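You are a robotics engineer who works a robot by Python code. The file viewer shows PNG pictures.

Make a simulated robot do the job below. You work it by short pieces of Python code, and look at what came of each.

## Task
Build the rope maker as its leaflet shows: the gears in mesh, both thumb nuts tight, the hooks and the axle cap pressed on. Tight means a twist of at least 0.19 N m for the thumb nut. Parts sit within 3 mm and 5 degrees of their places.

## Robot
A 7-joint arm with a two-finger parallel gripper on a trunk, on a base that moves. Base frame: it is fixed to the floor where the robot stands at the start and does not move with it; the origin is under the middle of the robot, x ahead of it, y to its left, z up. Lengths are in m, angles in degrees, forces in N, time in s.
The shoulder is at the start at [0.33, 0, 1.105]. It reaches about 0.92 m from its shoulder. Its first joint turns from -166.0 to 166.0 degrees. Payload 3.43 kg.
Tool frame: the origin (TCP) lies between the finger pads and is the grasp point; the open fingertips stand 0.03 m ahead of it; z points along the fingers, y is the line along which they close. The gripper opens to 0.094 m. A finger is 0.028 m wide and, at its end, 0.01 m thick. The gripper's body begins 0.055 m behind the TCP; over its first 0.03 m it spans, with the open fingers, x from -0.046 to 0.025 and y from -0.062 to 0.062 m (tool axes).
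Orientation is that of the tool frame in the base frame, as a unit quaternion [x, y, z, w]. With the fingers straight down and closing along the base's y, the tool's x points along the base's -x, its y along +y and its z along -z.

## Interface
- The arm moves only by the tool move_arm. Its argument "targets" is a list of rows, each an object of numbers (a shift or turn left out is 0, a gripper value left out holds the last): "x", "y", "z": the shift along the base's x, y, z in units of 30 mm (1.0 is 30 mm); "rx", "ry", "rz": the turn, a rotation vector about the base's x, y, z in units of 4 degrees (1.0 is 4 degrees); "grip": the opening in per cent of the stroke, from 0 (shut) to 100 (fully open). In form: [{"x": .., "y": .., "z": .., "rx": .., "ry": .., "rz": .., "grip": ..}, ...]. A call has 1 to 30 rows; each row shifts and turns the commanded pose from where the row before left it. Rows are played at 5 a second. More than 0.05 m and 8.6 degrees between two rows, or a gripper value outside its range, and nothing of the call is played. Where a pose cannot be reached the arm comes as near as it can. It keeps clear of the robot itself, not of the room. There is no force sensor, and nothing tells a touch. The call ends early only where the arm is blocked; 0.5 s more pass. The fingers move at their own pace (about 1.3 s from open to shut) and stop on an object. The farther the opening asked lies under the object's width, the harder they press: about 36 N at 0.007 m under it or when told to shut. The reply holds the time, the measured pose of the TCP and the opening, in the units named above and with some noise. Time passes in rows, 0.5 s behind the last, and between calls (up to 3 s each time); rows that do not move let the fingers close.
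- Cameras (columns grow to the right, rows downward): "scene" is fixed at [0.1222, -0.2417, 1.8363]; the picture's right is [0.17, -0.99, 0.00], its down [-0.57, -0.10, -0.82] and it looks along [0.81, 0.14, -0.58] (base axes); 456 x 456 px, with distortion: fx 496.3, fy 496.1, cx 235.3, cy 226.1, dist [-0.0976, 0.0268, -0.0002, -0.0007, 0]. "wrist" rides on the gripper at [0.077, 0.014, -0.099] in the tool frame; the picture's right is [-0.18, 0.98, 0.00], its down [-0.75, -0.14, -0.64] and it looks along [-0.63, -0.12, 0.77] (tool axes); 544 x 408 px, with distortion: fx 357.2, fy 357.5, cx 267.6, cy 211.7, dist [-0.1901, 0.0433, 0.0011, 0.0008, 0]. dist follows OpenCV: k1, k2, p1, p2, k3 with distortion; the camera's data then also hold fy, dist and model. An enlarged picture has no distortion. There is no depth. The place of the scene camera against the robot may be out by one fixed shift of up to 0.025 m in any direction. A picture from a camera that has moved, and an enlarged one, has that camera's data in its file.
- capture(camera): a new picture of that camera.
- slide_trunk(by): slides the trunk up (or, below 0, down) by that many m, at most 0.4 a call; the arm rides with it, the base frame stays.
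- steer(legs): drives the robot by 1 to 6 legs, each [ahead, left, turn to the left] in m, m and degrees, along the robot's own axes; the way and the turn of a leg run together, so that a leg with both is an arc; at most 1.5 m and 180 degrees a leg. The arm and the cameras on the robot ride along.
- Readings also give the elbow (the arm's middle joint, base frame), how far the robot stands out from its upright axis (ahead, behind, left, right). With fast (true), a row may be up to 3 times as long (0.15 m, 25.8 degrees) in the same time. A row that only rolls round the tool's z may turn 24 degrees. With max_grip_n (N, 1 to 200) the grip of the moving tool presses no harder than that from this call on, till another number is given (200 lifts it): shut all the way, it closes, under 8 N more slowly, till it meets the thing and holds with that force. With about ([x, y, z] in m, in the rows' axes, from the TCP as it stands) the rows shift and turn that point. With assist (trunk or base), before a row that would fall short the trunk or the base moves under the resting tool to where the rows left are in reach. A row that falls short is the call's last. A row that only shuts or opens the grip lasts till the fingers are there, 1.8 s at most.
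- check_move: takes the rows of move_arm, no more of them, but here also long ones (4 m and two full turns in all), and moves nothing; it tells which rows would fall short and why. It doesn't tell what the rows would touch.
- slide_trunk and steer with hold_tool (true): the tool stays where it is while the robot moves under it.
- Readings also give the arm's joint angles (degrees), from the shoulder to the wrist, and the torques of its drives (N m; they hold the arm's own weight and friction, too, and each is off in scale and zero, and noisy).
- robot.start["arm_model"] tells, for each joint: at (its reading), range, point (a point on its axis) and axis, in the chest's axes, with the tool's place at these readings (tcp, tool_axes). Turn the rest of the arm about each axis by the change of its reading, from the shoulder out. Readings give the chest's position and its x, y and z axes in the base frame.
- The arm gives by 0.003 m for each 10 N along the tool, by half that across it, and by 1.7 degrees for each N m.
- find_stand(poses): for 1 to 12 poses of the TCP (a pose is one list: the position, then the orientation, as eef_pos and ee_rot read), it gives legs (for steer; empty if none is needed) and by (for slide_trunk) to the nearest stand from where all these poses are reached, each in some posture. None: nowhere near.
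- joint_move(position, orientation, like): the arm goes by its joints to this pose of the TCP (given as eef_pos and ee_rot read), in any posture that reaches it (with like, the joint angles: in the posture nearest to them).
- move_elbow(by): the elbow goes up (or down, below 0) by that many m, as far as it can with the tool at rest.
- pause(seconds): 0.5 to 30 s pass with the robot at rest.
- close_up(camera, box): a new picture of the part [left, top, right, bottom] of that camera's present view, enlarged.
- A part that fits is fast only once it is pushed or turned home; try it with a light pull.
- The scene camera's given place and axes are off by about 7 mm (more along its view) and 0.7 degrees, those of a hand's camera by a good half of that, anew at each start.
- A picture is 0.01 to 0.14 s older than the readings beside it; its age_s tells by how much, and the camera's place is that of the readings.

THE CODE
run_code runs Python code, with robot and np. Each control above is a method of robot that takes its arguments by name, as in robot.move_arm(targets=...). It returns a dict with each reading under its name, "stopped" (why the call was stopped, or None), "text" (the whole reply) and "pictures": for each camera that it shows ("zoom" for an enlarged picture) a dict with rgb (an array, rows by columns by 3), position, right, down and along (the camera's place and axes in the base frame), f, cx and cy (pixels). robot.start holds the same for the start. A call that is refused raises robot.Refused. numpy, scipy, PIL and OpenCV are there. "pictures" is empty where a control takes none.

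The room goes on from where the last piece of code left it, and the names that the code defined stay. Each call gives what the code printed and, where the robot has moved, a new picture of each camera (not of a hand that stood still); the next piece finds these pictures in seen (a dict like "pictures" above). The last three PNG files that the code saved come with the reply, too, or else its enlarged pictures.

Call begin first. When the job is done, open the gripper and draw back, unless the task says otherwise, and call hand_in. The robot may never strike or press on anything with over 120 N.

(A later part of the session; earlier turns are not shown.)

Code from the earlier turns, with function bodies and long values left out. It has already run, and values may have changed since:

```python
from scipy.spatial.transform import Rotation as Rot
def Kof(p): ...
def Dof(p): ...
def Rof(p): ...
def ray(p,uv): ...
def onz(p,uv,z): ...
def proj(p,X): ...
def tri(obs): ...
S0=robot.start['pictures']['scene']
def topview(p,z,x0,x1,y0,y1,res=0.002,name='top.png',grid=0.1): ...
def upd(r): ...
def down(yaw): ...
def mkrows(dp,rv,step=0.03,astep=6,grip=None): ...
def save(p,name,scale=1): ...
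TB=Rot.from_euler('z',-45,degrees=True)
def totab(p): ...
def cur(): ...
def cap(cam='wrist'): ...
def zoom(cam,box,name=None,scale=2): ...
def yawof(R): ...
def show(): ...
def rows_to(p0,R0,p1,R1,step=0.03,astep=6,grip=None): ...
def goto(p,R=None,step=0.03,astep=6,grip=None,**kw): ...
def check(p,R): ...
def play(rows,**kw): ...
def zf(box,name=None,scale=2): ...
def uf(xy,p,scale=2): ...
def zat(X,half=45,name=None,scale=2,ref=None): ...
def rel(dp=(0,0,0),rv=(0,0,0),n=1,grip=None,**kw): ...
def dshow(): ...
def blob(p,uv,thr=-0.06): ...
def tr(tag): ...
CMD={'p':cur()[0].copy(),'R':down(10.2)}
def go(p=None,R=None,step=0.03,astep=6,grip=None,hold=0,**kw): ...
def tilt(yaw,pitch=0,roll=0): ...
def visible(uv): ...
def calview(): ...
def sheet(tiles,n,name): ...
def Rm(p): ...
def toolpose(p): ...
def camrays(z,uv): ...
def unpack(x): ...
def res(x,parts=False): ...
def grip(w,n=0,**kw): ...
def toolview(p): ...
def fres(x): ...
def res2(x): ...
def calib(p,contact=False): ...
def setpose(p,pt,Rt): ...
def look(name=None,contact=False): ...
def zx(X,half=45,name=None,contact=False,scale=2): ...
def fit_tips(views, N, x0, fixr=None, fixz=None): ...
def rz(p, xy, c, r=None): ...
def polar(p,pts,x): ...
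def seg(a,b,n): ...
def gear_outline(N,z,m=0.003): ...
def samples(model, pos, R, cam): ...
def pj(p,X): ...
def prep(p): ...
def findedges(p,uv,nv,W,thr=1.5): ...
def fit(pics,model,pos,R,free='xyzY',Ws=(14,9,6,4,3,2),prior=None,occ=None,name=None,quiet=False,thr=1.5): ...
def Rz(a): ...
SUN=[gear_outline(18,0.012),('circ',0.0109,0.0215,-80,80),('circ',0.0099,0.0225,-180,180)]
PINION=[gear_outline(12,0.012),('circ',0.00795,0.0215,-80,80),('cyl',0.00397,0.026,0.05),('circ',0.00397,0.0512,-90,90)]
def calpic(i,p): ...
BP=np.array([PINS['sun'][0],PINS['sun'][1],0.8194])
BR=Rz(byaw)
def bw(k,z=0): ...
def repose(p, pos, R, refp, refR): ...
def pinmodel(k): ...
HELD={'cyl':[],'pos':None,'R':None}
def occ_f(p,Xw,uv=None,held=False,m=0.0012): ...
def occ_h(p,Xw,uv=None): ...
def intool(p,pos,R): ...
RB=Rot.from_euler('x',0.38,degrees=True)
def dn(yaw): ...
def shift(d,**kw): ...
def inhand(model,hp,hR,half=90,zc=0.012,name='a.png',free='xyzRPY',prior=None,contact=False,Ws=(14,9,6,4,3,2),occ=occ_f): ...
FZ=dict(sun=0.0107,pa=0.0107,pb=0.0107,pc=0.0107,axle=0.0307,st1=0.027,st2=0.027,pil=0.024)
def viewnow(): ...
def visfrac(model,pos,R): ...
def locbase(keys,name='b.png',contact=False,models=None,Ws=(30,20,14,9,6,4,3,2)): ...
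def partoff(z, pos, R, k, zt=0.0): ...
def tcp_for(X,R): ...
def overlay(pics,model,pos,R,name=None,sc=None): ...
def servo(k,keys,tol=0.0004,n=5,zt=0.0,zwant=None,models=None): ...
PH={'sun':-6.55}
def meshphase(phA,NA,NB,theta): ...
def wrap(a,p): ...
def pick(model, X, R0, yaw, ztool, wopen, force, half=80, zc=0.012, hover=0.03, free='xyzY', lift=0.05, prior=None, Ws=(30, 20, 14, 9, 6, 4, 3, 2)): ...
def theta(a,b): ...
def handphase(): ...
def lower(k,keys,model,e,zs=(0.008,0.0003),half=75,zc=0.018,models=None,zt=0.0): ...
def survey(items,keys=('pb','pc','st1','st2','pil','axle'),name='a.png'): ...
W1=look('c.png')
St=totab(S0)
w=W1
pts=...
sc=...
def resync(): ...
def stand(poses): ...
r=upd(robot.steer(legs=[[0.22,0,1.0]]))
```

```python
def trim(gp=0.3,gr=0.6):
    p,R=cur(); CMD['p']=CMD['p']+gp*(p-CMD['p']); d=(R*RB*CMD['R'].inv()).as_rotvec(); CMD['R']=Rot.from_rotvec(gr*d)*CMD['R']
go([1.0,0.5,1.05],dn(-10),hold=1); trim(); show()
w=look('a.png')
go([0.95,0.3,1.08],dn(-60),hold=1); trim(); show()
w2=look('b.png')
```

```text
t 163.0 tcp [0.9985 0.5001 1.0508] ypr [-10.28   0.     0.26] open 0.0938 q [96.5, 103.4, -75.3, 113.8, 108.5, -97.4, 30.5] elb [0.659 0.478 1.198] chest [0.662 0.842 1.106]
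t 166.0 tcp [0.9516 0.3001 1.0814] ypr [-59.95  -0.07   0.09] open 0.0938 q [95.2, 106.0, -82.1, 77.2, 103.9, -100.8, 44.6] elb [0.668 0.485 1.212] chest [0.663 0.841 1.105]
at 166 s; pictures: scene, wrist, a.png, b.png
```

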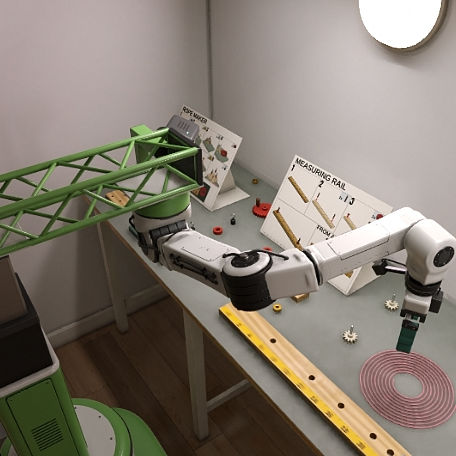

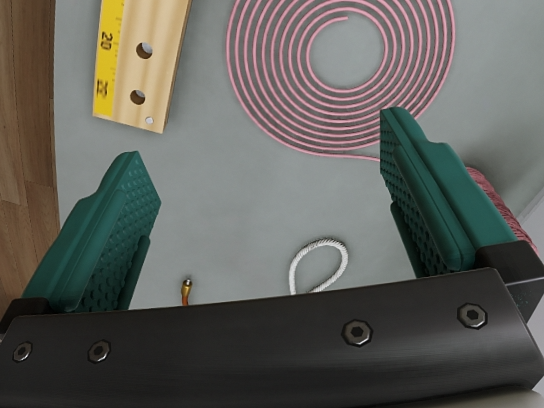

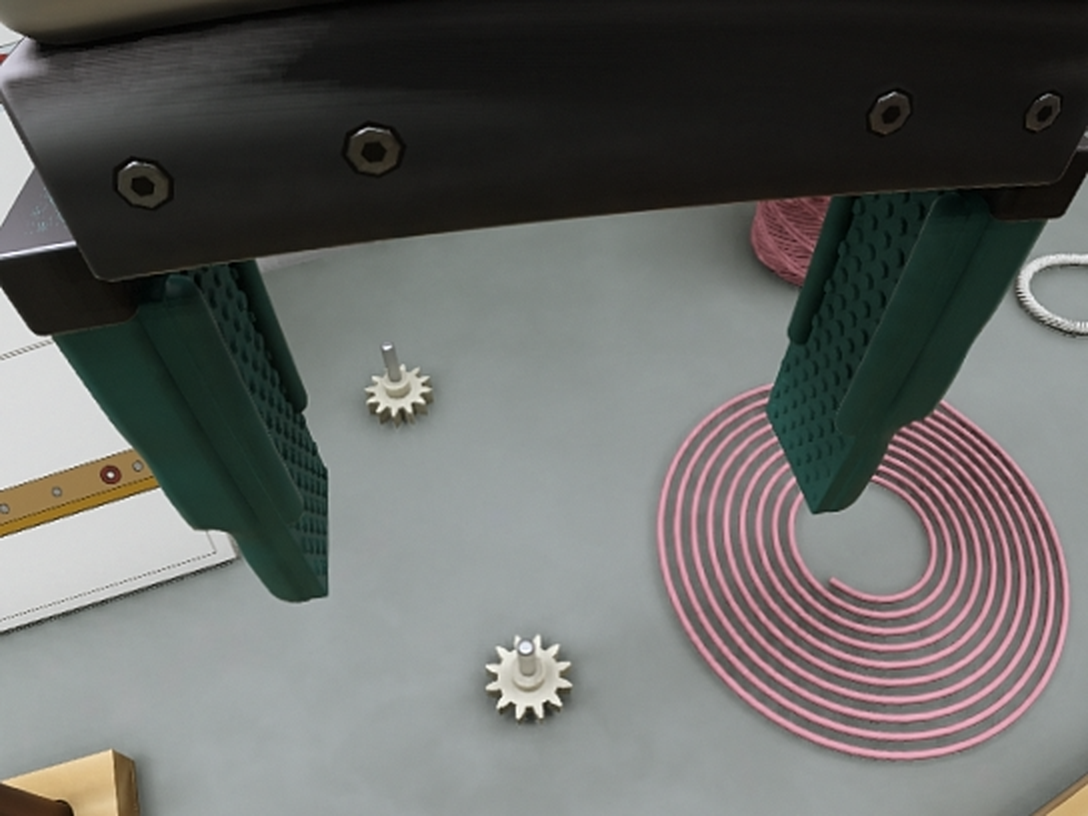

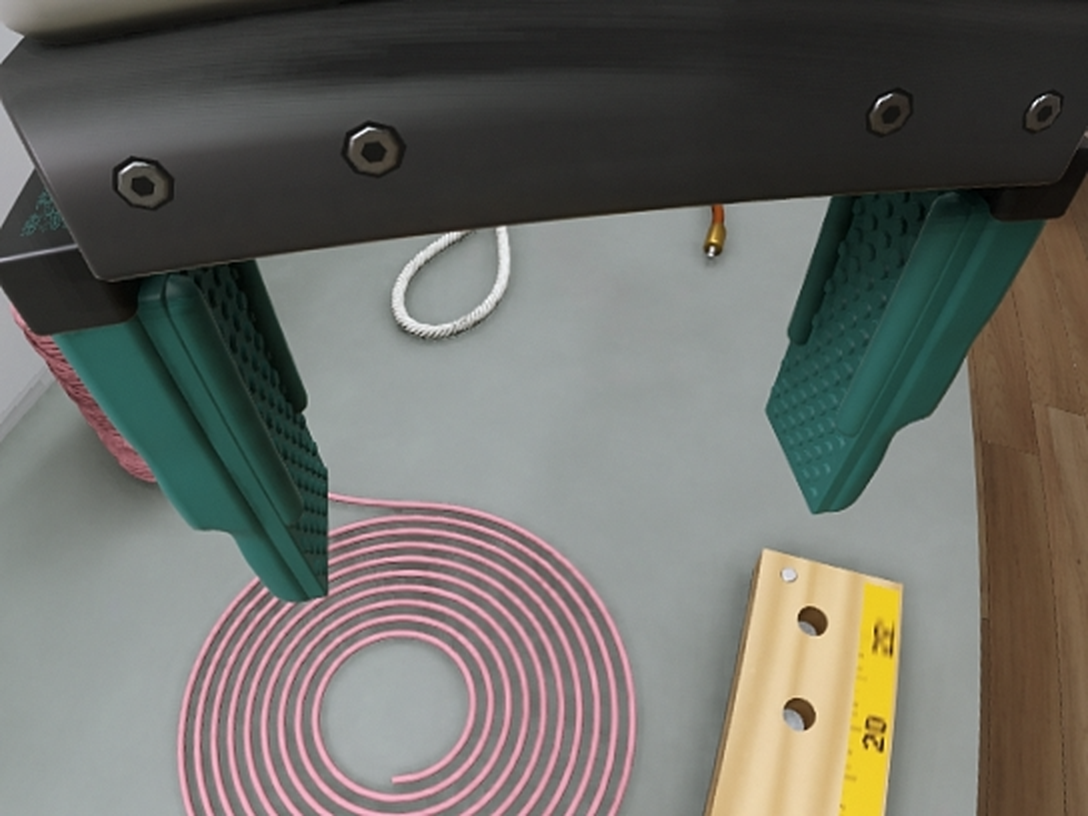

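```python
X2=onz(w,uf((528,677),w),0.811); X3=onz(w,uf((398,392),w),0.811); print(X2,X3); X2[2]=X3[2]=0.799
def findphase(z,model,X,N,free='xyY',n=6,occ=occ_f):
    best=None
    for a in np.arange(n)*360/N/n:
        p_,R_=fit(z,model,X,Rz(a),free=free,occ=occ,Ws=(25,18,12,8,5,3,2),quiet=True)
        if best is None or fit.q>best[0]: best=(fit.q,p_,R_)
    print('best',round(best[0],2),best[1],best[2].as_euler('ZYX',degrees=True)); return best[1],best[2]
go([X2[0],X2[1],1.0],dn(-10)); go([X2[0],X2[1],0.93],grip=30,hold=4); trim()
z=zx(X2+[0,0,0.02],60); X2,R2=findphase(z,PINION,X2,12)
if fit.q>0: 
    hp,hR=pick(PINION,X2,R2,-10,0.0545,0.028,20,zc=0.025,hover=0.035)
    hp,hR=inhand(PINION,hp,hR,half=75,zc=0.018); show()
```

```text
[1.0314 0.5028 0.811 ] [1.2216 0.5187 0.811 ]
best 0.91 [1.0315 0.5031 0.799 ] [-3.4192  0.      0.    ]
fit [1032.13  502.57  797.77] ypr [-3.4  0.   0. ] inl 133/158 rms 0.37
part - tcp [  0.8172  -1.0782 -91.7531]
fit [1031.9   501.83  797.38] ypr [-3.48  0.    0.  ] inl 113/158 rms 0.46
part - tcp [ -0.4433   0.0426 -58.2117]
fit [1031.68  502.73  797.7 ] ypr [-3.28  0.    0.  ] inl 108/158 rms 0.49
part - tcp [ -0.1976   1.09   -54.5995]
fit [1031.6   503.01  797.49] ypr [-3.45  0.    0.  ] inl 108/158 rms 0.44
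part - tcp [ -0.0775  -0.1763 -54.2196]
opening 0.0071
fit [1032.14  503.27  847.85] ypr [-3.5  -0.16  0.26] inl 40/158 rms 0.43
in hand [-0.25  0.21 54.02] [ 6.52 -0.06  0.19] open 0.0071
t 177.8 tcp [1.032  0.503  0.9006] ypr [-10.03   0.05   0.1 ] open 0.0071 q [91.8, 91.2, -90.9, 114.7, 90.7, -88.6, 33.0] elb [0.691 0.469 1.113] chest [0.664 0.841 1.107]
at 178 s; pictures: scene, wrist, b.png, a.png
```

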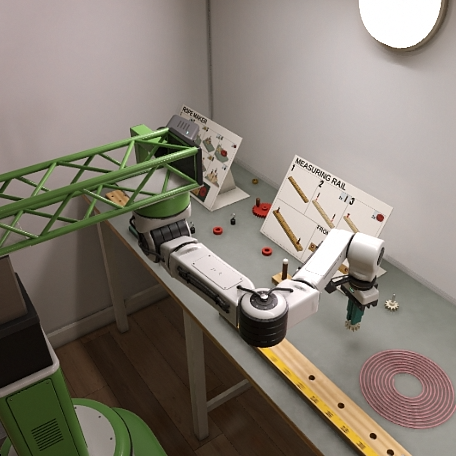

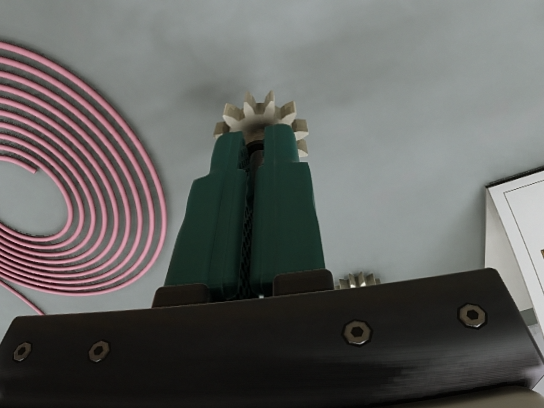

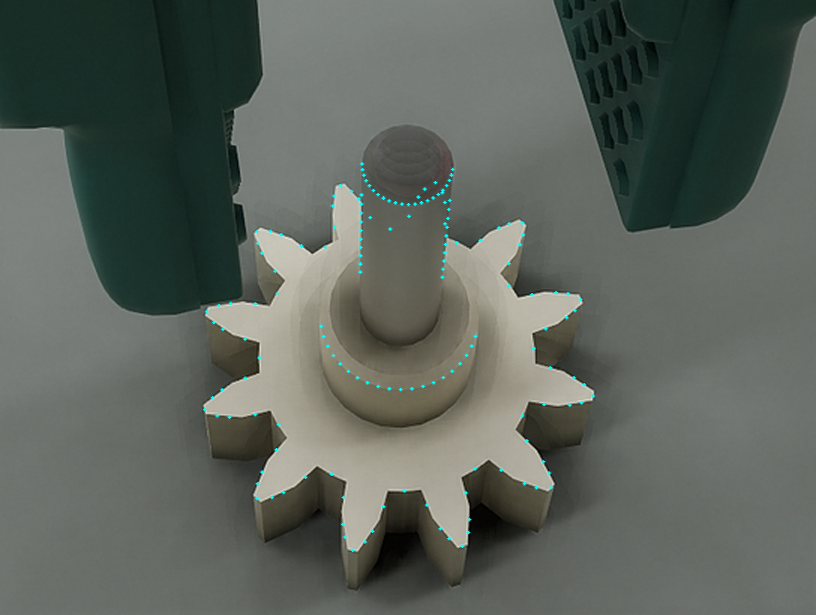

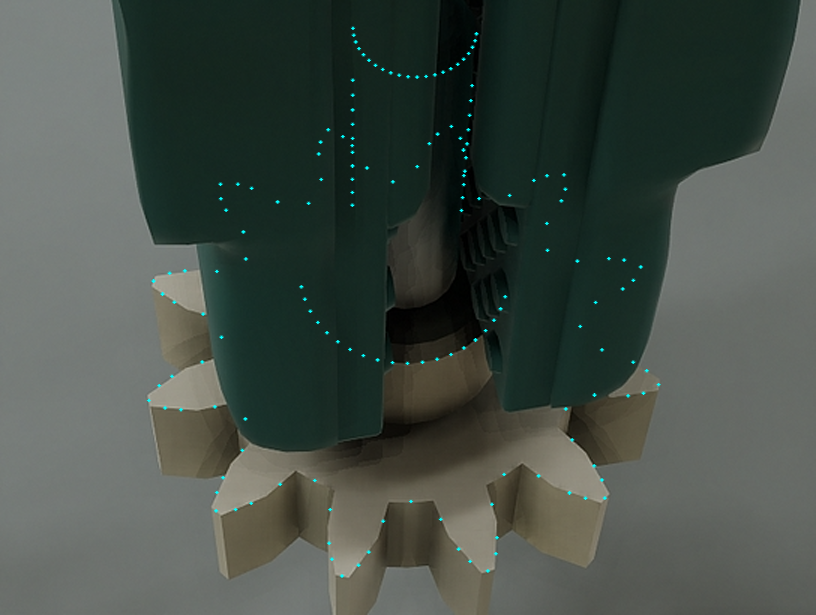

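```python
HELD.update(cyl=[(0.0207,0,0.012),(0.008,0.012,0.0225)],pos=hp,R=hR,box=[])
def checkpath(way):
    rows=[];p,R=CMD['p'],CMD['R']
    for p1,R1 in way: rows+=rows_to(p,R,p1,R1,0.12,25); p,R=np.array(p1,float),R1
    t=robot.check_move(targets=rows)['text']; print(len(rows),t); return t.startswith('every')
def gopath(way,**kw):
    if not checkpath(way): return False
    for p1,R1 in way:
        if not go(p1,R1,**kw): return False
    return True
want=meshphase(PH['sun'],18,12,theta('sun','pc')); yaw=10+wrap(want-handphase()-10,30); print(want,yaw)
way=[([1.03,0.503,1.0],dn(-10)),([1.02,0.85,1.0],dn(0)),([0.95,1.15,1.0],dn(yaw)),(tcp_for(bw('pc',0.09),dn(yaw)),dn(yaw))]
if checkpath(way+[(tcp_for(bw('pc',0.0),dn(yaw)),dn(yaw))]) and gopath(way):
    shift([0,0,-0.02],hold=2); trim(); show()
    L=locbase(['pb','axle','st1','st2','pil']); partoff(*L,'pc')
```

```text
342.44787605964626 5.926958776271704
10 every row is in reach
9 every row is in reach
t 187.4 tcp [0.7887 1.2742 0.9439] ypr [ 5.85 -0.15 -0.07] open 0.0071 q [-19.7, 103.7, -91.7, 124.6, 100.4, -81.0, 137.5] elb [0.991 0.995 1.196] chest [0.664 0.841 1.107]
fit [ 827.96 1251.66  819.77] ypr [-88.69  -0.11   1.8 ] inl 107/768 rms 0.55
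['pb', 'axle', 'st2', 'pil']
part - place [ 0.01  1.02 71.24] ypr [12.02  1.68  0.33]
at 187 s; pictures: scene, wrist, b.png
```

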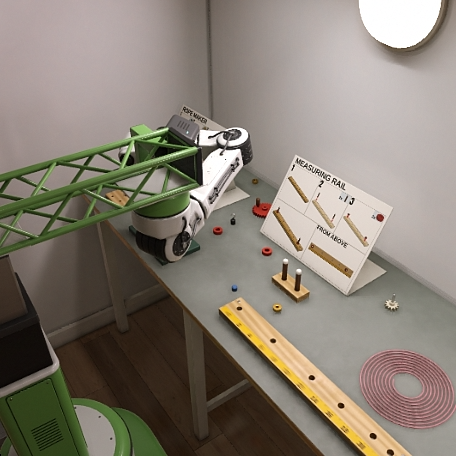

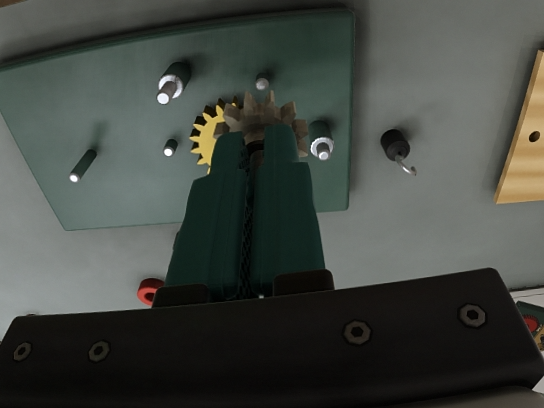

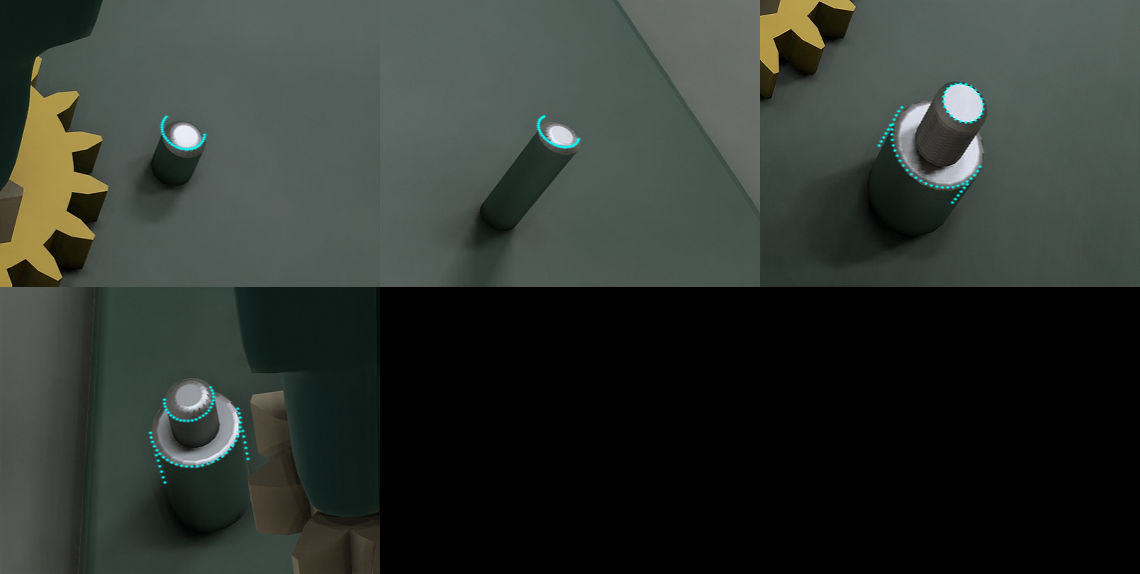

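```python
def locbase(keys,name='b.png',contact=False,models=None,Ws=None):
    models=models or {k:pinmodel(k) for k in keys}
    ks=[k for k in keys if visfrac(models[k],BP,BR)>0.45]
    if not ks: print('nothing visible'); return None
    zs=[zx(bw(k,FZ[k]),50,contact=contact) for k in ks]
    M=sum([models[k] for k in ks],[]); best=None
    for d,W_ in [((0,0,0),(24,14,9,6,4)),((0,0,0),(9,6,4)),((0.001,0,0),(9,6,4)),((-0.001,0,0),(9,6,4)),((0,0.001,0),(9,6,4)),((0,-0.001,0),(9,6,4))]:
        pos,R=fit(zs,M,BP+d,BR,free='xyz',occ=occ_h,Ws=W_,quiet=True)
        pos,R=fit(zs,M,pos,R,free='xyzRPY',prior=dict(R=0.001,P=0.001,Y=0.002),occ=occ_h,Ws=(4,3,2),quiet=True)
        if best is None or fit.q>best[0]: best=(fit.q,pos,R)
        nper=len(samples(M,BP,BR,zs[0]['position'])[0])
        if fit.q*len(zs)>0.8: break
    q,pos,R=best; print('base',ks,((pos-BP)*1000).round(2),(R*BR.inv()).as_euler('ZYX',degrees=True).round(2),'q %.2f'%(q*len(zs)))
    if name: overlay(zs,M,pos,R,name)
    return zs[0],pos,R
KEYS=['pb','axle','st1','st2','pil']
L=locbase(KEYS); e,_=partoff(*L,'pc')
if np.hypot(*e[:2])<0.003:
    shift([-e[0],-e[1],0.017-e[2]],step=0.012,hold=2); trim(0,0.5)
    e,ypr=servo('pc',KEYS,zwant=0.016,tol=0.0005,n=3); print('phase err',wrap(ypr[0]-want,30))
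```

```text
base ['pb', 'axle', 'st2', 'pil'] [-0.74 -0.26 -0.32] [-0.19  0.04  0.14] q 0.86
part - place [ 1.17  0.69 70.59] ypr [12.45 -0.15  0.11]
base ['pb', 'axle', 'st2'] [ 0.15 -0.11 -0.5 ] [-0.07 -0.07 -0.01] q 0.96
part - place [-0.75 -0.23 17.33] ypr [12.44 -0.16  0.16]
base ['pb', 'axle', 'st2'] [-0.2  -1.06 -0.27] [-0.07  0.03  0.01] q 0.94
part - place [ 0.07  0.63 15.8 ] ypr [12.41 -0.14  0.16]
base ['pb', 'axle', 'st2'] [-0.17 -0.27 -0.33] [-0.13 -0.03 -0.  ] q 0.95
part - place [ 0.25 -0.62 16.41] ypr [12.44 -0.13  0.2 ]
phase err -0.004227502674041261
at 190 s; pictures: scene, wrist, b.png
```

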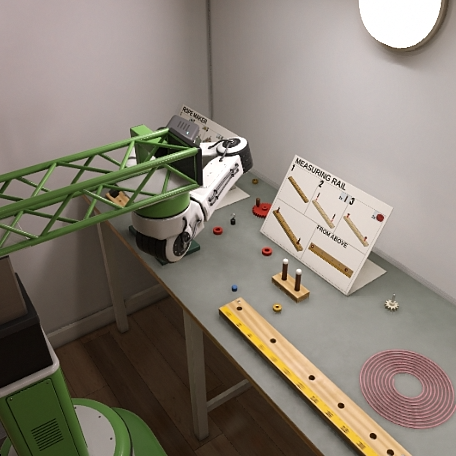

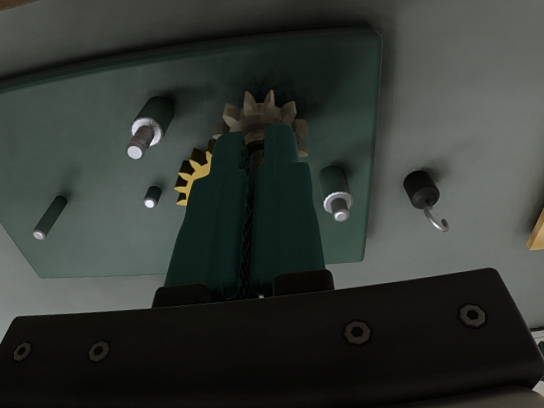

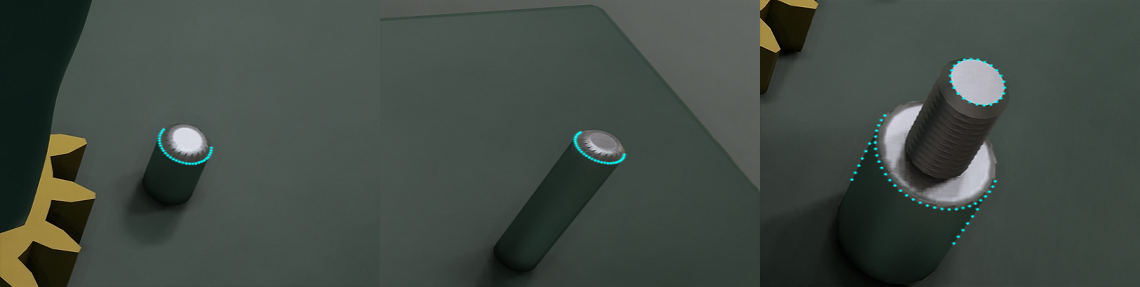

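```python
def servo(k,keys,tol=0.0004,n=3,zt=0.0,zwant=None,models=None):
    b=[]
    for i in range(n):
        L=locbase(keys,models=models); e,ypr=partoff(*L,k,zt); b.append(e-CMD['p'])
        if np.hypot(*e[:2])>0.005: print('too far?'); return None
        m=np.mean(b,0)+CMD['p']
        if np.hypot(*e[:2])<tol and np.hypot(*m[:2])<tol: return e,ypr
        dz=0 if zwant is None else np.clip(zwant+(0.001 if i%2 else -0.0005)-m[2],-0.002,0.002)
        shift([-m[0],-m[1],dz],hold=1)
    return np.mean(b,0)+CMD['p'],ypr
shift([0,0.00037,0])
ok,e=lower('pc',KEYS,PINION,e)
if ok:
    grip(0.024,1); HELD['pos']=None
    shift([0,0,0.065],step=0.012); go([0.81,1.25,0.96],dn(10),grip=100,hold=4); trim()
    survey([('sun',SUN,PH['sun'],80,0.012),('pa',PINION,PH['pa'],60,0.025),('pc',PINION,want,60,0.025)],keys=('pb','st1','st2','pil','axle'),name='c.png')
```

```text
base ['pb', 'axle', 'st2'] [-1.08 -0.32 -0.21] [-0.18 -0.12 -0.06] q 0.95
part - place [-0.01  0.05  8.19] ypr [12.45 -0.14  0.18]
fit [ 787.06 1273.51  827.19] ypr [12.36 -0.17  0.12] inl 36/158 rms 0.45
in hand [-0.32  0.13 54.11] [6.61 0.03 0.18] open 0.0071
base ['pb', 'axle', 'st2'] [ 0.22 -0.47  0.12] [-0.06 -0.08  0.01] q 0.93
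part - place [ 0.35  0.07 -0.41] ypr [12.43 -0.1   0.16]
fit [ 788.67 1273.25  819.05] ypr [12.33 -0.16  0.01] inl 36/158 rms 0.44
in hand [-0.3   0.08 54.04] [ 6.48 -0.04  0.03] open 0.0071
base ['pb', 'st1', 'st2', 'pil', 'axle'] [-0.35 -0.05  0.  ] [-0.06  0.01  0.05] q 0.87
sun [ 0.06  0.14 -0.7 ] [-6.55 -0.24 -0.03] 1.0
pa [ 0.32 -0.03 -1.27] [-17.15  -0.21   0.01] 0.95
pc [ 0.37  0.09 -1.1 ] [-17.38  -0.13   0.07] 0.91
at 197 s; pictures: scene, wrist, a.png, b.png, c.png
```

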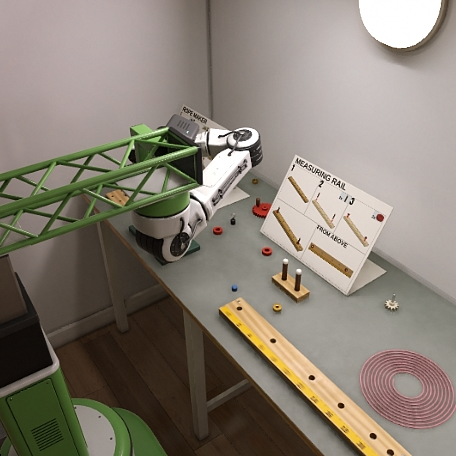

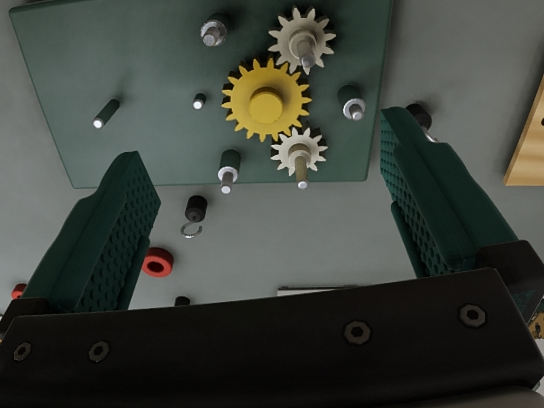

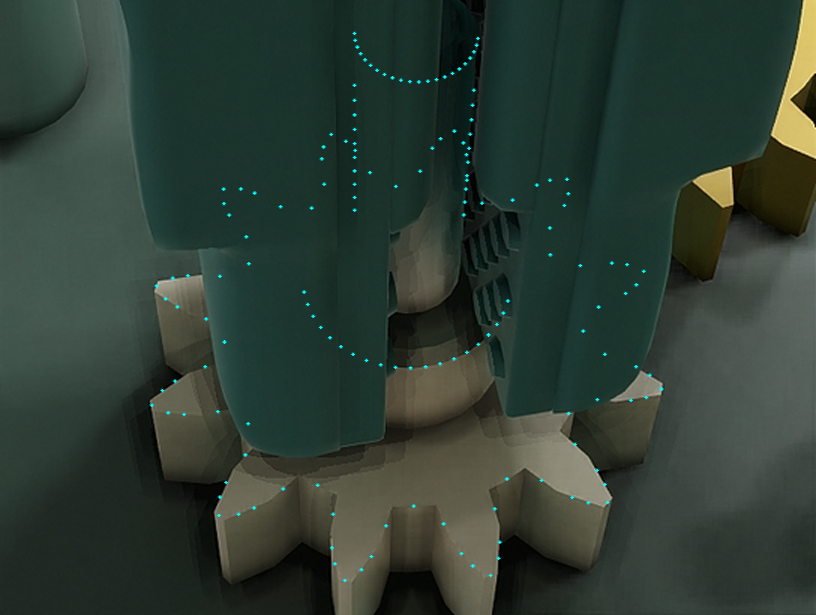

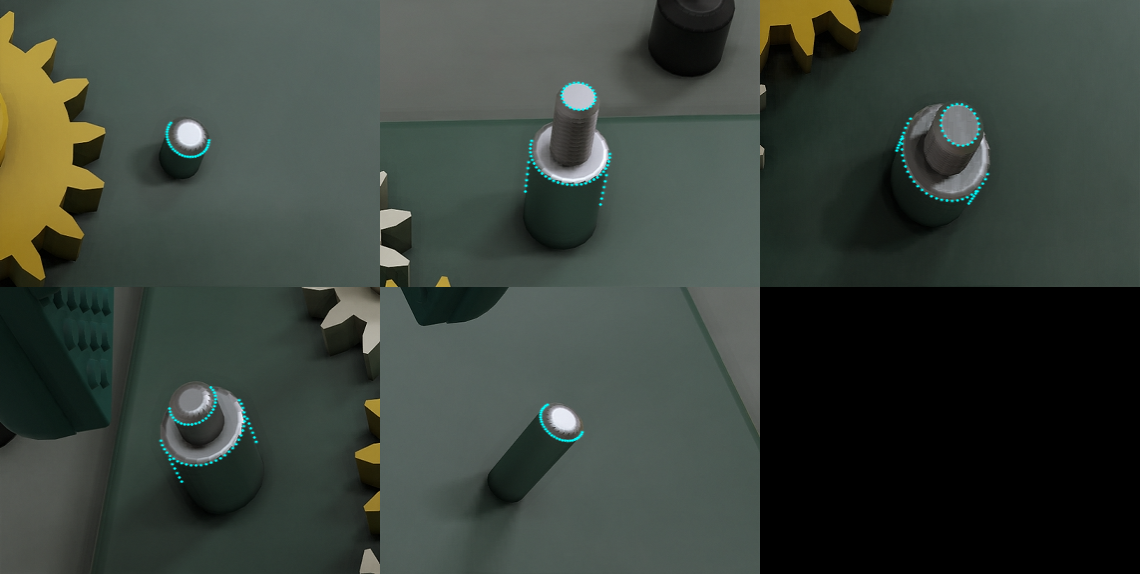

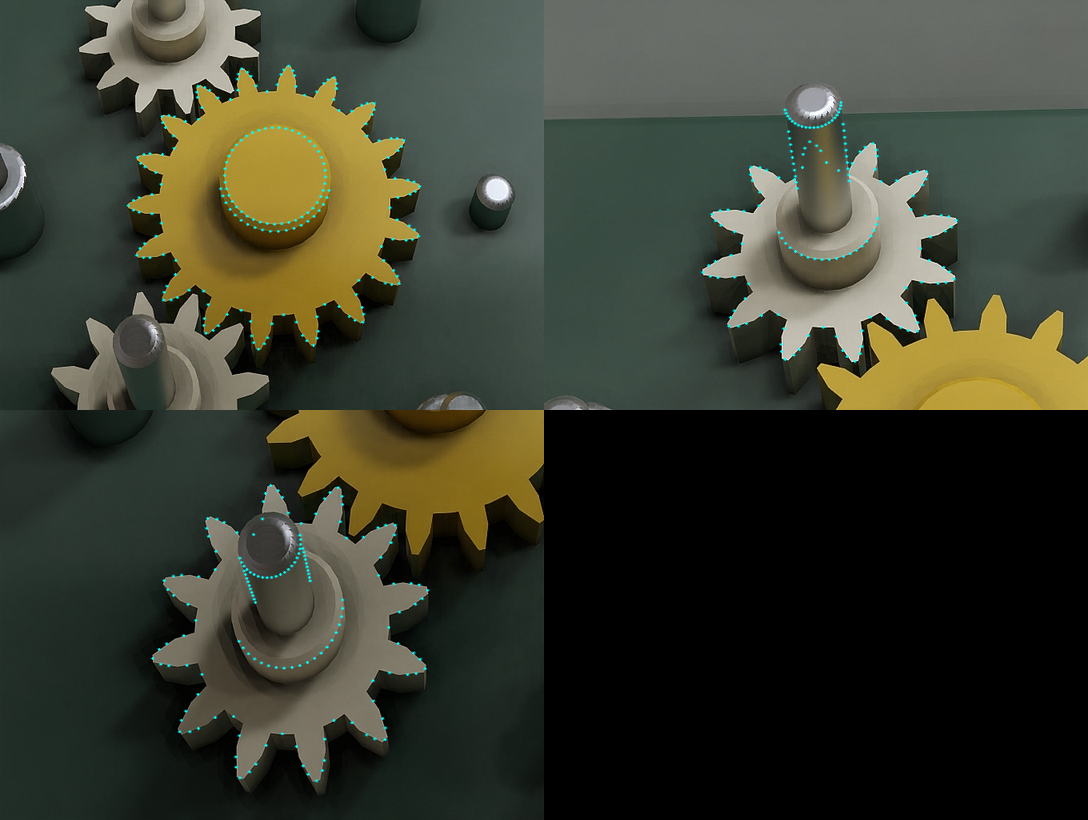

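```python
way=[([0.85,1.22,1.0],dn(10)),([0.95,1.15,1.0],dn(5)),([1.02,0.85,1.0],dn(0)),([1.05,0.51,1.0],dn(-10)),([X3[0]-0.02,X3[1],0.94],dn(-10))]
if checkpath(way+[([X3[0],X3[1],0.85],dn(-10))]) and gopath(way,grip=30):
    shift([0,0,0],hold=2); trim(); show()
    z=zx(X3+[0,0,0.02],60); X3,R3=findphase(z,PINION,X3,12)
    hp,hR=pick(PINION,X3,R3,-10,0.0545,0.028,20,zc=0.025,hover=0.035)
    hp,hR=inhand(PINION,hp,hR,half=75,zc=0.018); show()
```

```text
12 every row is in reach
11 every row is in reach
t 208.2 tcp [1.2006 0.5198 0.9413] ypr [-9.93  0.2  -0.36] open 0.0285 q [64.5, 90.1, -85.5, 81.5, 89.2, -94.7, 27.0] elb [0.859 0.525 1.119] chest [0.664 0.841 1.118]
best 0.84 [1.224  0.5185 0.799 ] [8.8685 0.     0.    ]
fit [1224.25  518.36  798.25] ypr [8.84 0.   0.  ] inl 133/158 rms 0.37
part - tcp [  0.9329  -0.3765 -90.543 ]
fit [1224.1   519.37  798.36] ypr [8.87 0.   0.  ] inl 106/158 rms 0.48
part - tcp [ -0.5509   0.9659 -58.5536]
fit [1224.14  519.52  798.59] ypr [8.93 0.   0.  ] inl 105/158 rms 0.45
part - tcp [ -0.2514   0.61   -54.4159]
fit [1223.99  519.77  798.6 ] ypr [8.94 0.   0.  ] inl 104/158 rms 0.44
part - tcp [ -0.2859   0.5733 -54.4524]
opening 0.0069
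fit [1224.6   519.09  848.2 ] ypr [ 8.81 -0.17  0.17] inl 40/158 rms 0.39
in hand [-0.07  0.01 54.32] [18.81 -0.08 -0.05] open 0.0068
t 215.8 tcp [1.2236 0.5189 0.9027] ypr [-9.87  0.    0.26] open 0.0068 q [60.1, 85.6, -85.2, 74.1, 84.7, -93.3, 23.7] elb [0.881 0.538 1.09 ] chest [0.664 0.841 1.118]
at 216 s; pictures: scene, wrist, b.png, a.png
```

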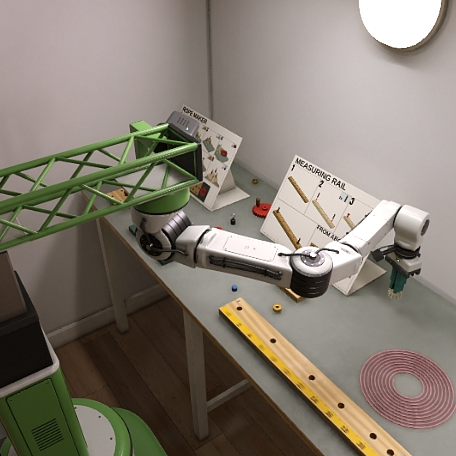

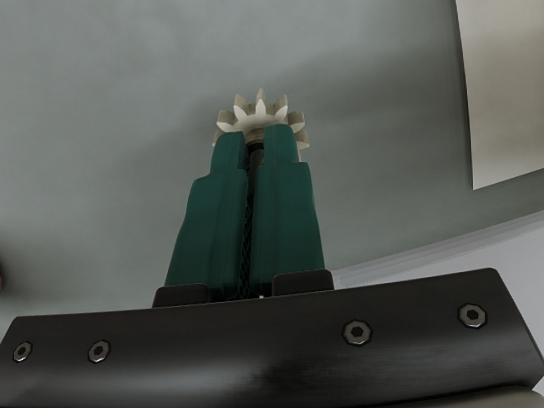

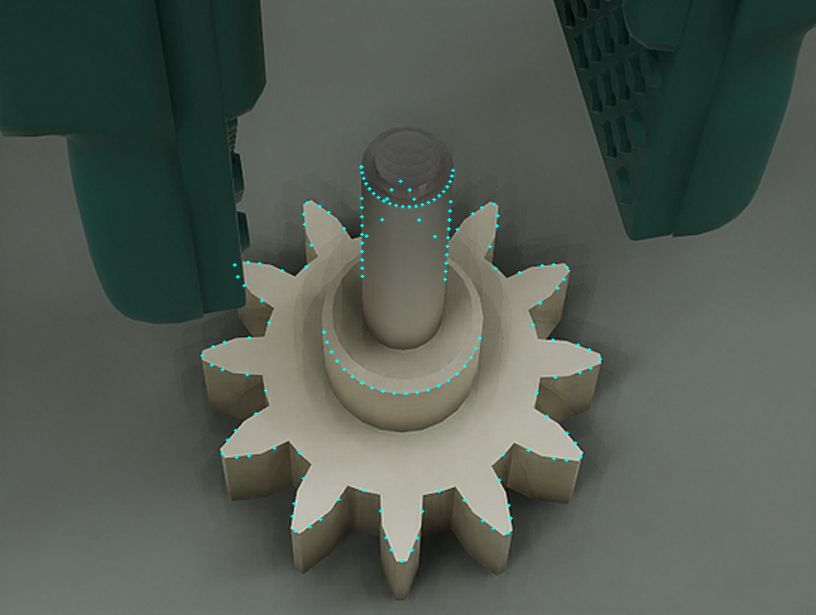

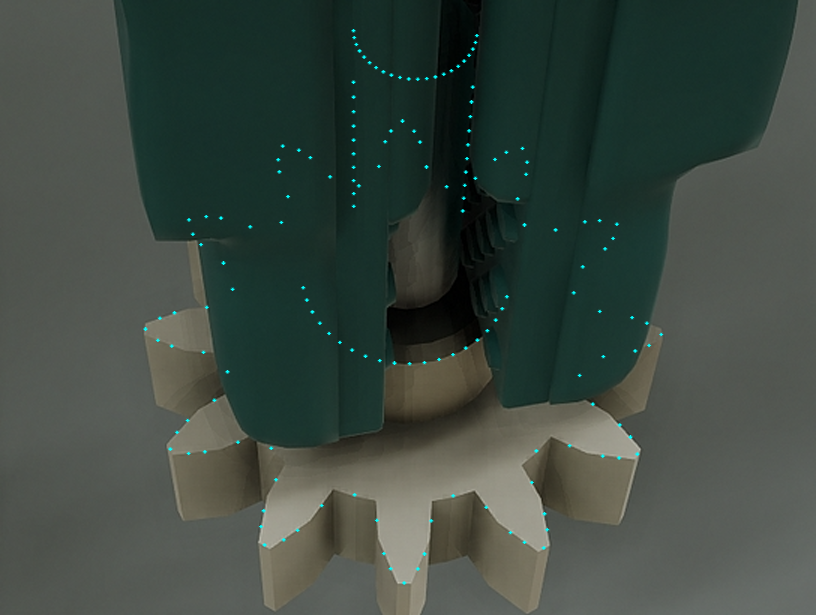

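```python
HELD.update(cyl=[(0.0207,0,0.012),(0.008,0.012,0.0225)],pos=hp,R=hR,box=[])
want=meshphase(PH['sun'],18,12,theta('sun','pb')); yaw=10+wrap(want-handphase()-10,30); print(want,yaw)
way=[([1.2,0.51,0.95],dn(-10)),([1.05,0.51,1.0],dn(-10)),([1.02,0.85,1.0],dn(0)),([0.95,1.15,1.0],dn(yaw)),(tcp_for(bw('pb',0.08),dn(yaw)),dn(yaw))]
KEYS=['axle','st1','st2','pil']
if checkpath(way+[(tcp_for(bw('pb',0.0),dn(yaw)),dn(yaw))]) and gopath(way):
    shift([0,0,-0.015],hold=2); trim(); show()
    L=locbase(KEYS); e,_=partoff(*L,'pb')
    if np.hypot(*e[:2])<0.003:
        shift([-e[0],-e[1],0.017-e[2]],step=0.012,hold=2); trim(0,0.5)
        e,ypr=servo('pb',KEYS,zwant=0.016); print(e,'phase err',wrap(ypr[0]-want,30))
```

```text
102.45612645694398 23.647028241156065
12 every row is in reach
11 every row is in reach
t 226.3 tcp [0.827  1.2072 0.9384] ypr [23.57  0.04  0.23] open 0.0068 q [-7.0, 101.2, -89.5, 134.7, 98.2, -82.4, 117.9] elb [1.018 0.922 1.18 ] chest [0.665 0.84  1.107]
base ['axle', 'st2', 'pil'] [ 0.46 -0.18  0.58] [-0.01 -0.13  0.1 ] q 0.96
part - place [-0.93  0.57 63.81] ypr [42.34 -0.05 -0.04]
base ['axle', 'st2', 'pil'] [ 0.54 -0.25  0.73] [-0.04 -0.15  0.13] q 0.94
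part - place [-0.35  0.09 17.22] ypr [42.33 -0.06 -0.1 ]
[-0.0004  0.0001  0.0172] phase err -0.12882917967885277
at 228 s; pictures: scene, wrist, b.png
```

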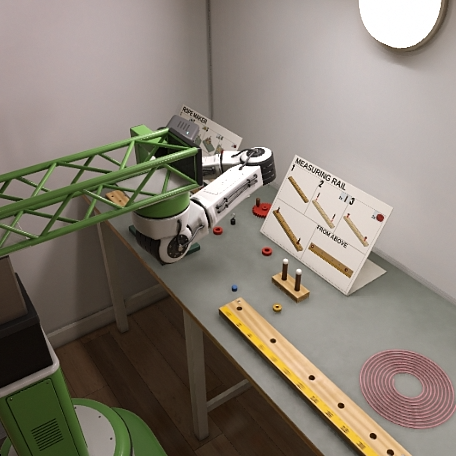

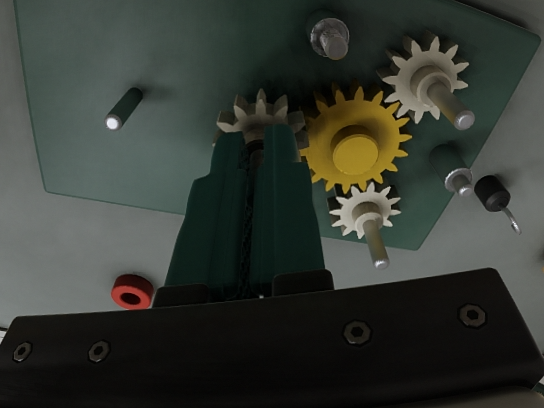

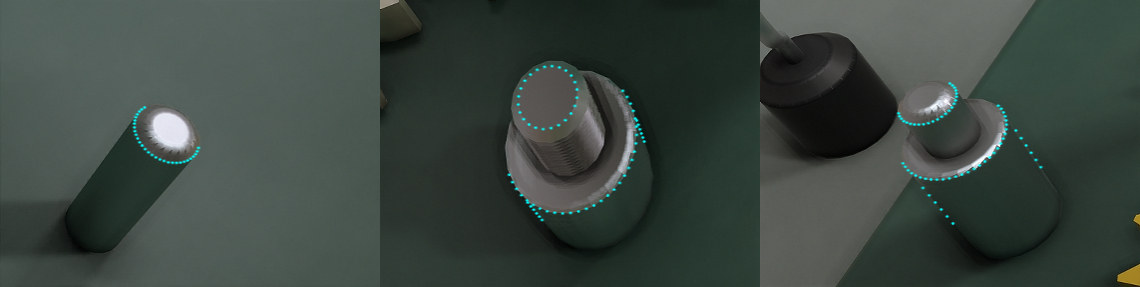

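```python
shift([0.0002,0,0])
ok,e=lower('pb',KEYS,PINION,e,zs=(0.008,-0.0003))
if ok:
    grip(0.024,1); HELD['pos']=None
    shift([0,0,0.065],step=0.012); go([0.81,1.23,0.96],dn(10),grip=100,hold=4); trim()
    survey([('sun',SUN,PH['sun'],80,0.012),('pb',PINION,want,60,0.025)],keys=('st1','st2','pil','axle'),name='b.png')
    if gopath([([0.85,1.2,1.0],dn(10)),([1.05,1.155,1.0],dn(0))]):
        shift([0,0,0],hold=2); trim(); show(); w=look('c.png'); z=zx([1.228,1.143,0.82],70,'a.png')
```

```text
base ['axle', 'st2', 'pil'] [0.66 0.24 0.35] [-0.03 -0.14  0.1 ] q 0.90
part - place [0.56 0.27 7.99] ypr [42.32 -0.05 -0.05]
fit [ 829.44 1207.5   827.76] ypr [42.24 -0.25  0.  ] inl 41/158 rms 0.44
in hand [-0.12  0.03 54.22] [18.76 -0.14 -0.09] open 0.0068
base ['axle', 'st2', 'pil'] [ 0.21 -0.45  0.62] [-0.09 -0.11  0.12] q 0.88
part - place [ 0.74  0.4  -0.85] ypr [42.34 -0.05 -0.01]
fit [ 829.14 1206.94  819.17] ypr [42.19 -0.22  0.03] inl 41/158 rms 0.43
in hand [-0.12  0.01 54.22] [18.75 -0.15 -0.13] open 0.0068
base ['st1', 'st2', 'pil', 'axle'] [ 0.43 -0.2   0.95] [-0.05 -0.06  0.09] q 0.75
sun [-0.04  0.2  -0.51] [-6.56 -0.16 -0.06] 1.0
pb [ 0.71  0.21 -1.18] [102.38   0.1   -0.11] 0.94
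3 every row is in reach
t 238.5 tcp [1.0493 1.1543 0.9987] ypr [-0.18 -0.04 -0.11] open 0.094 q [10.4, 102.9, -84.0, 112.4, 104.2, -90.6, 102.8] elb [1.024 0.813 1.189] chest [0.665 0.84  1.106]
at 239 s; pictures: scene, wrist, b.png, c.png, a.png
```

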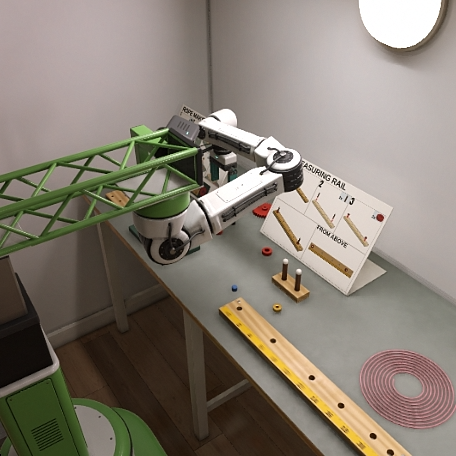

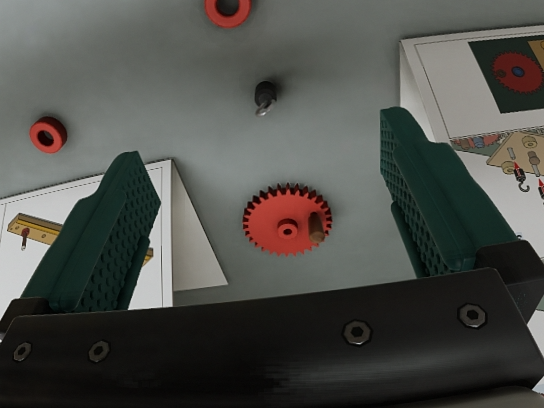

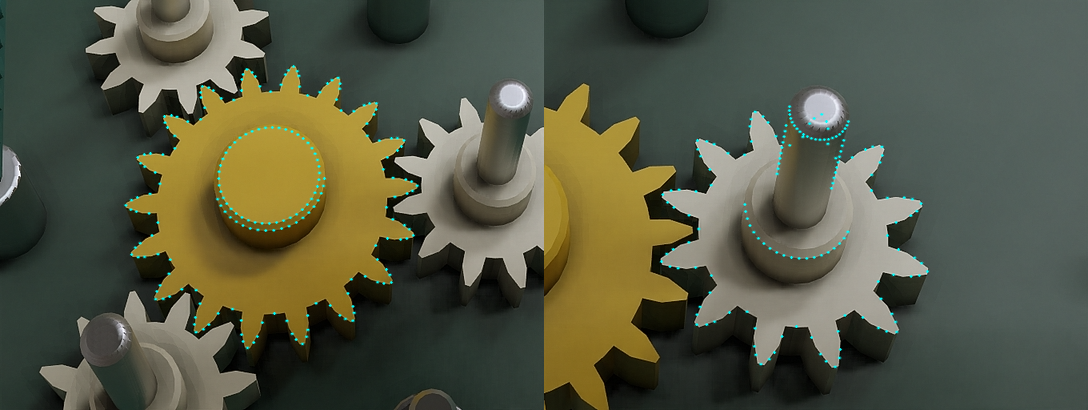

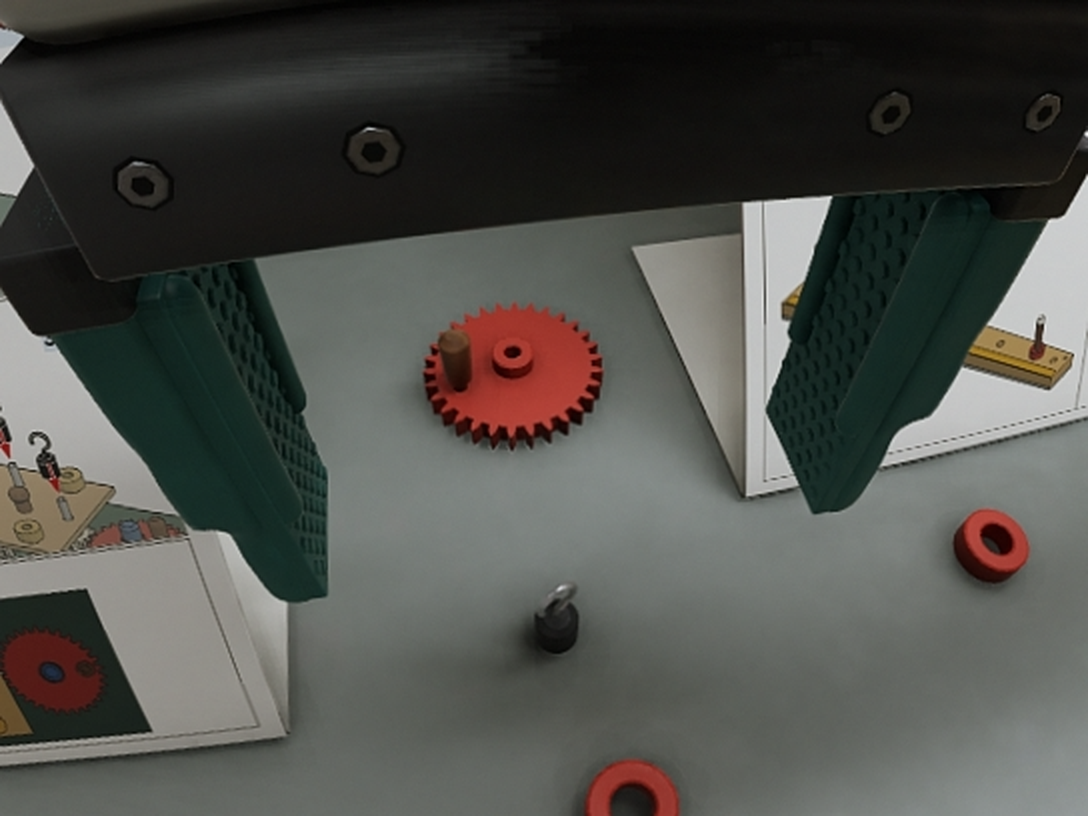

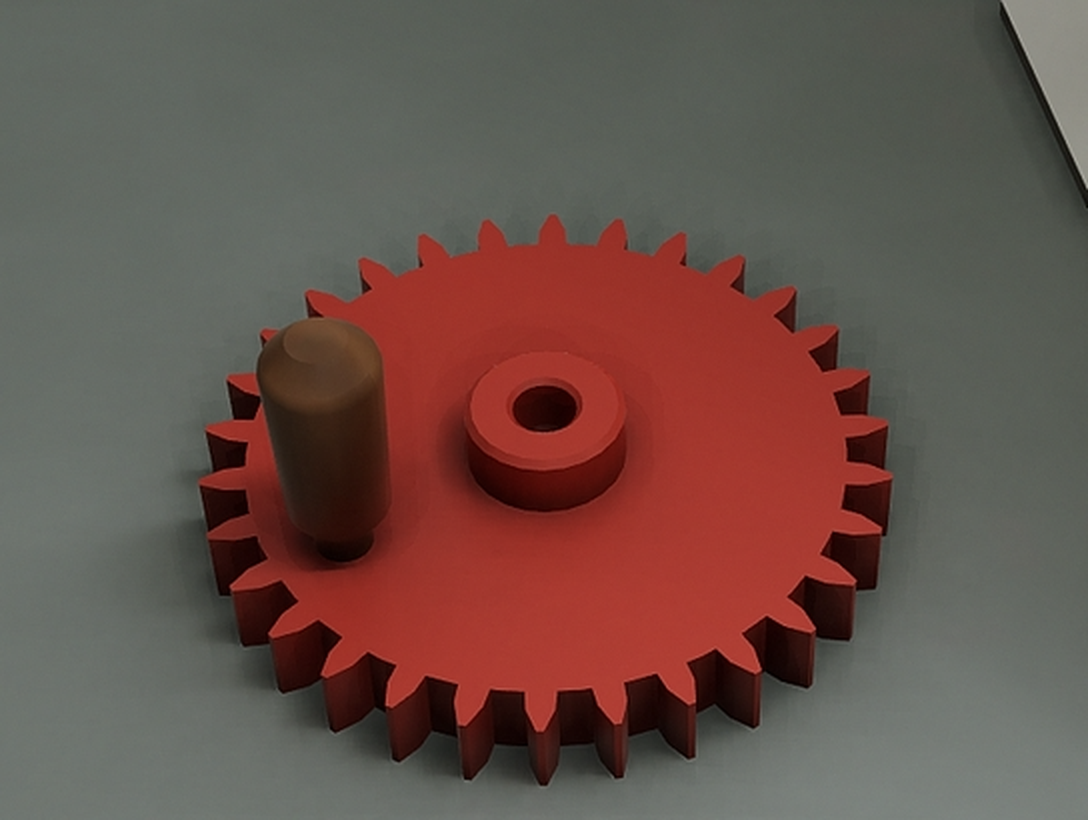

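```python
for k,xy in dict(mBL=(745,497),mfoot=(632,247),rBR=(289,737),hookB=(556,640),ring=(632,800)).items(): print(k,onz(w,uf(xy,w),0.80))
CRANK=[gear_outline(30,0.012),('circ',0.0109,0.0215,-80,80),('circ',0.0099,0.0225,-180,180)]
X4=onz(z,uf((546,400),z),0.8215); X4[2]=0.799; X4,R4=findphase(z,CRANK,X4,30,free='xyzY'); overlay(z,CRANK,X4,R4,'a.png')
hb=onz(z,uf((345,548),z),0.811); print('handle',hb-X4,np.linalg.norm((hb-X4)[:2]),np.degrees(np.arctan2(*(hb-X4)[[1,0]])),rz(z,(257,375),hb),rz(z,(383,370),hb),rz(z,(316,340),hb))
print('hole',rz(z,(505,405),X4),rz(z,(582,405),X4),rz(z,(513,410),X4),rz(z,(577,410),X4))
go([1.0,0.85,1.02],dn(-25),hold=2); show()
zoom('scene',[190,130,350,290],'b.png')
```

```text
mBL [1.1334 1.0463 0.8   ]
mfoot [1.3252 1.0523 0.8   ]
rBR [1.0577 1.2618 0.8   ]
hookB [1.0815 1.149  0.8   ]
ring [1.0124 1.1329 0.8   ]
best 0.83 [1.2293 1.1447 0.7993] [2.3487 0.     0.    ]
handle [-0.0121  0.0291  0.0117] 0.03156646277517105 112.59508463077134 (np.float64(7.65), np.float64(0.8462)) (np.float64(7.84), np.float64(0.8442)) (np.float64(0.14), np.float64(0.8507))
hole (np.float64(5.25), np.float64(0.8212)) (np.float64(5.15), np.float64(0.8204)) (np.float64(4.22), np.float64(0.8201)) (np.float64(4.45), np.float64(0.8195))
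t 241.4 tcp [0.9986 0.8519 1.0211] ypr [-24.89   0.07   0.09] open 0.094 q [62.6, 102.4, -70.0, 142.8, 113.4, -91.8, 107.7] elb [0.86  0.539 1.202] chest [0.663 0.84  1.107]
at 241 s; pictures: scene, wrist, a.png, b.png
```

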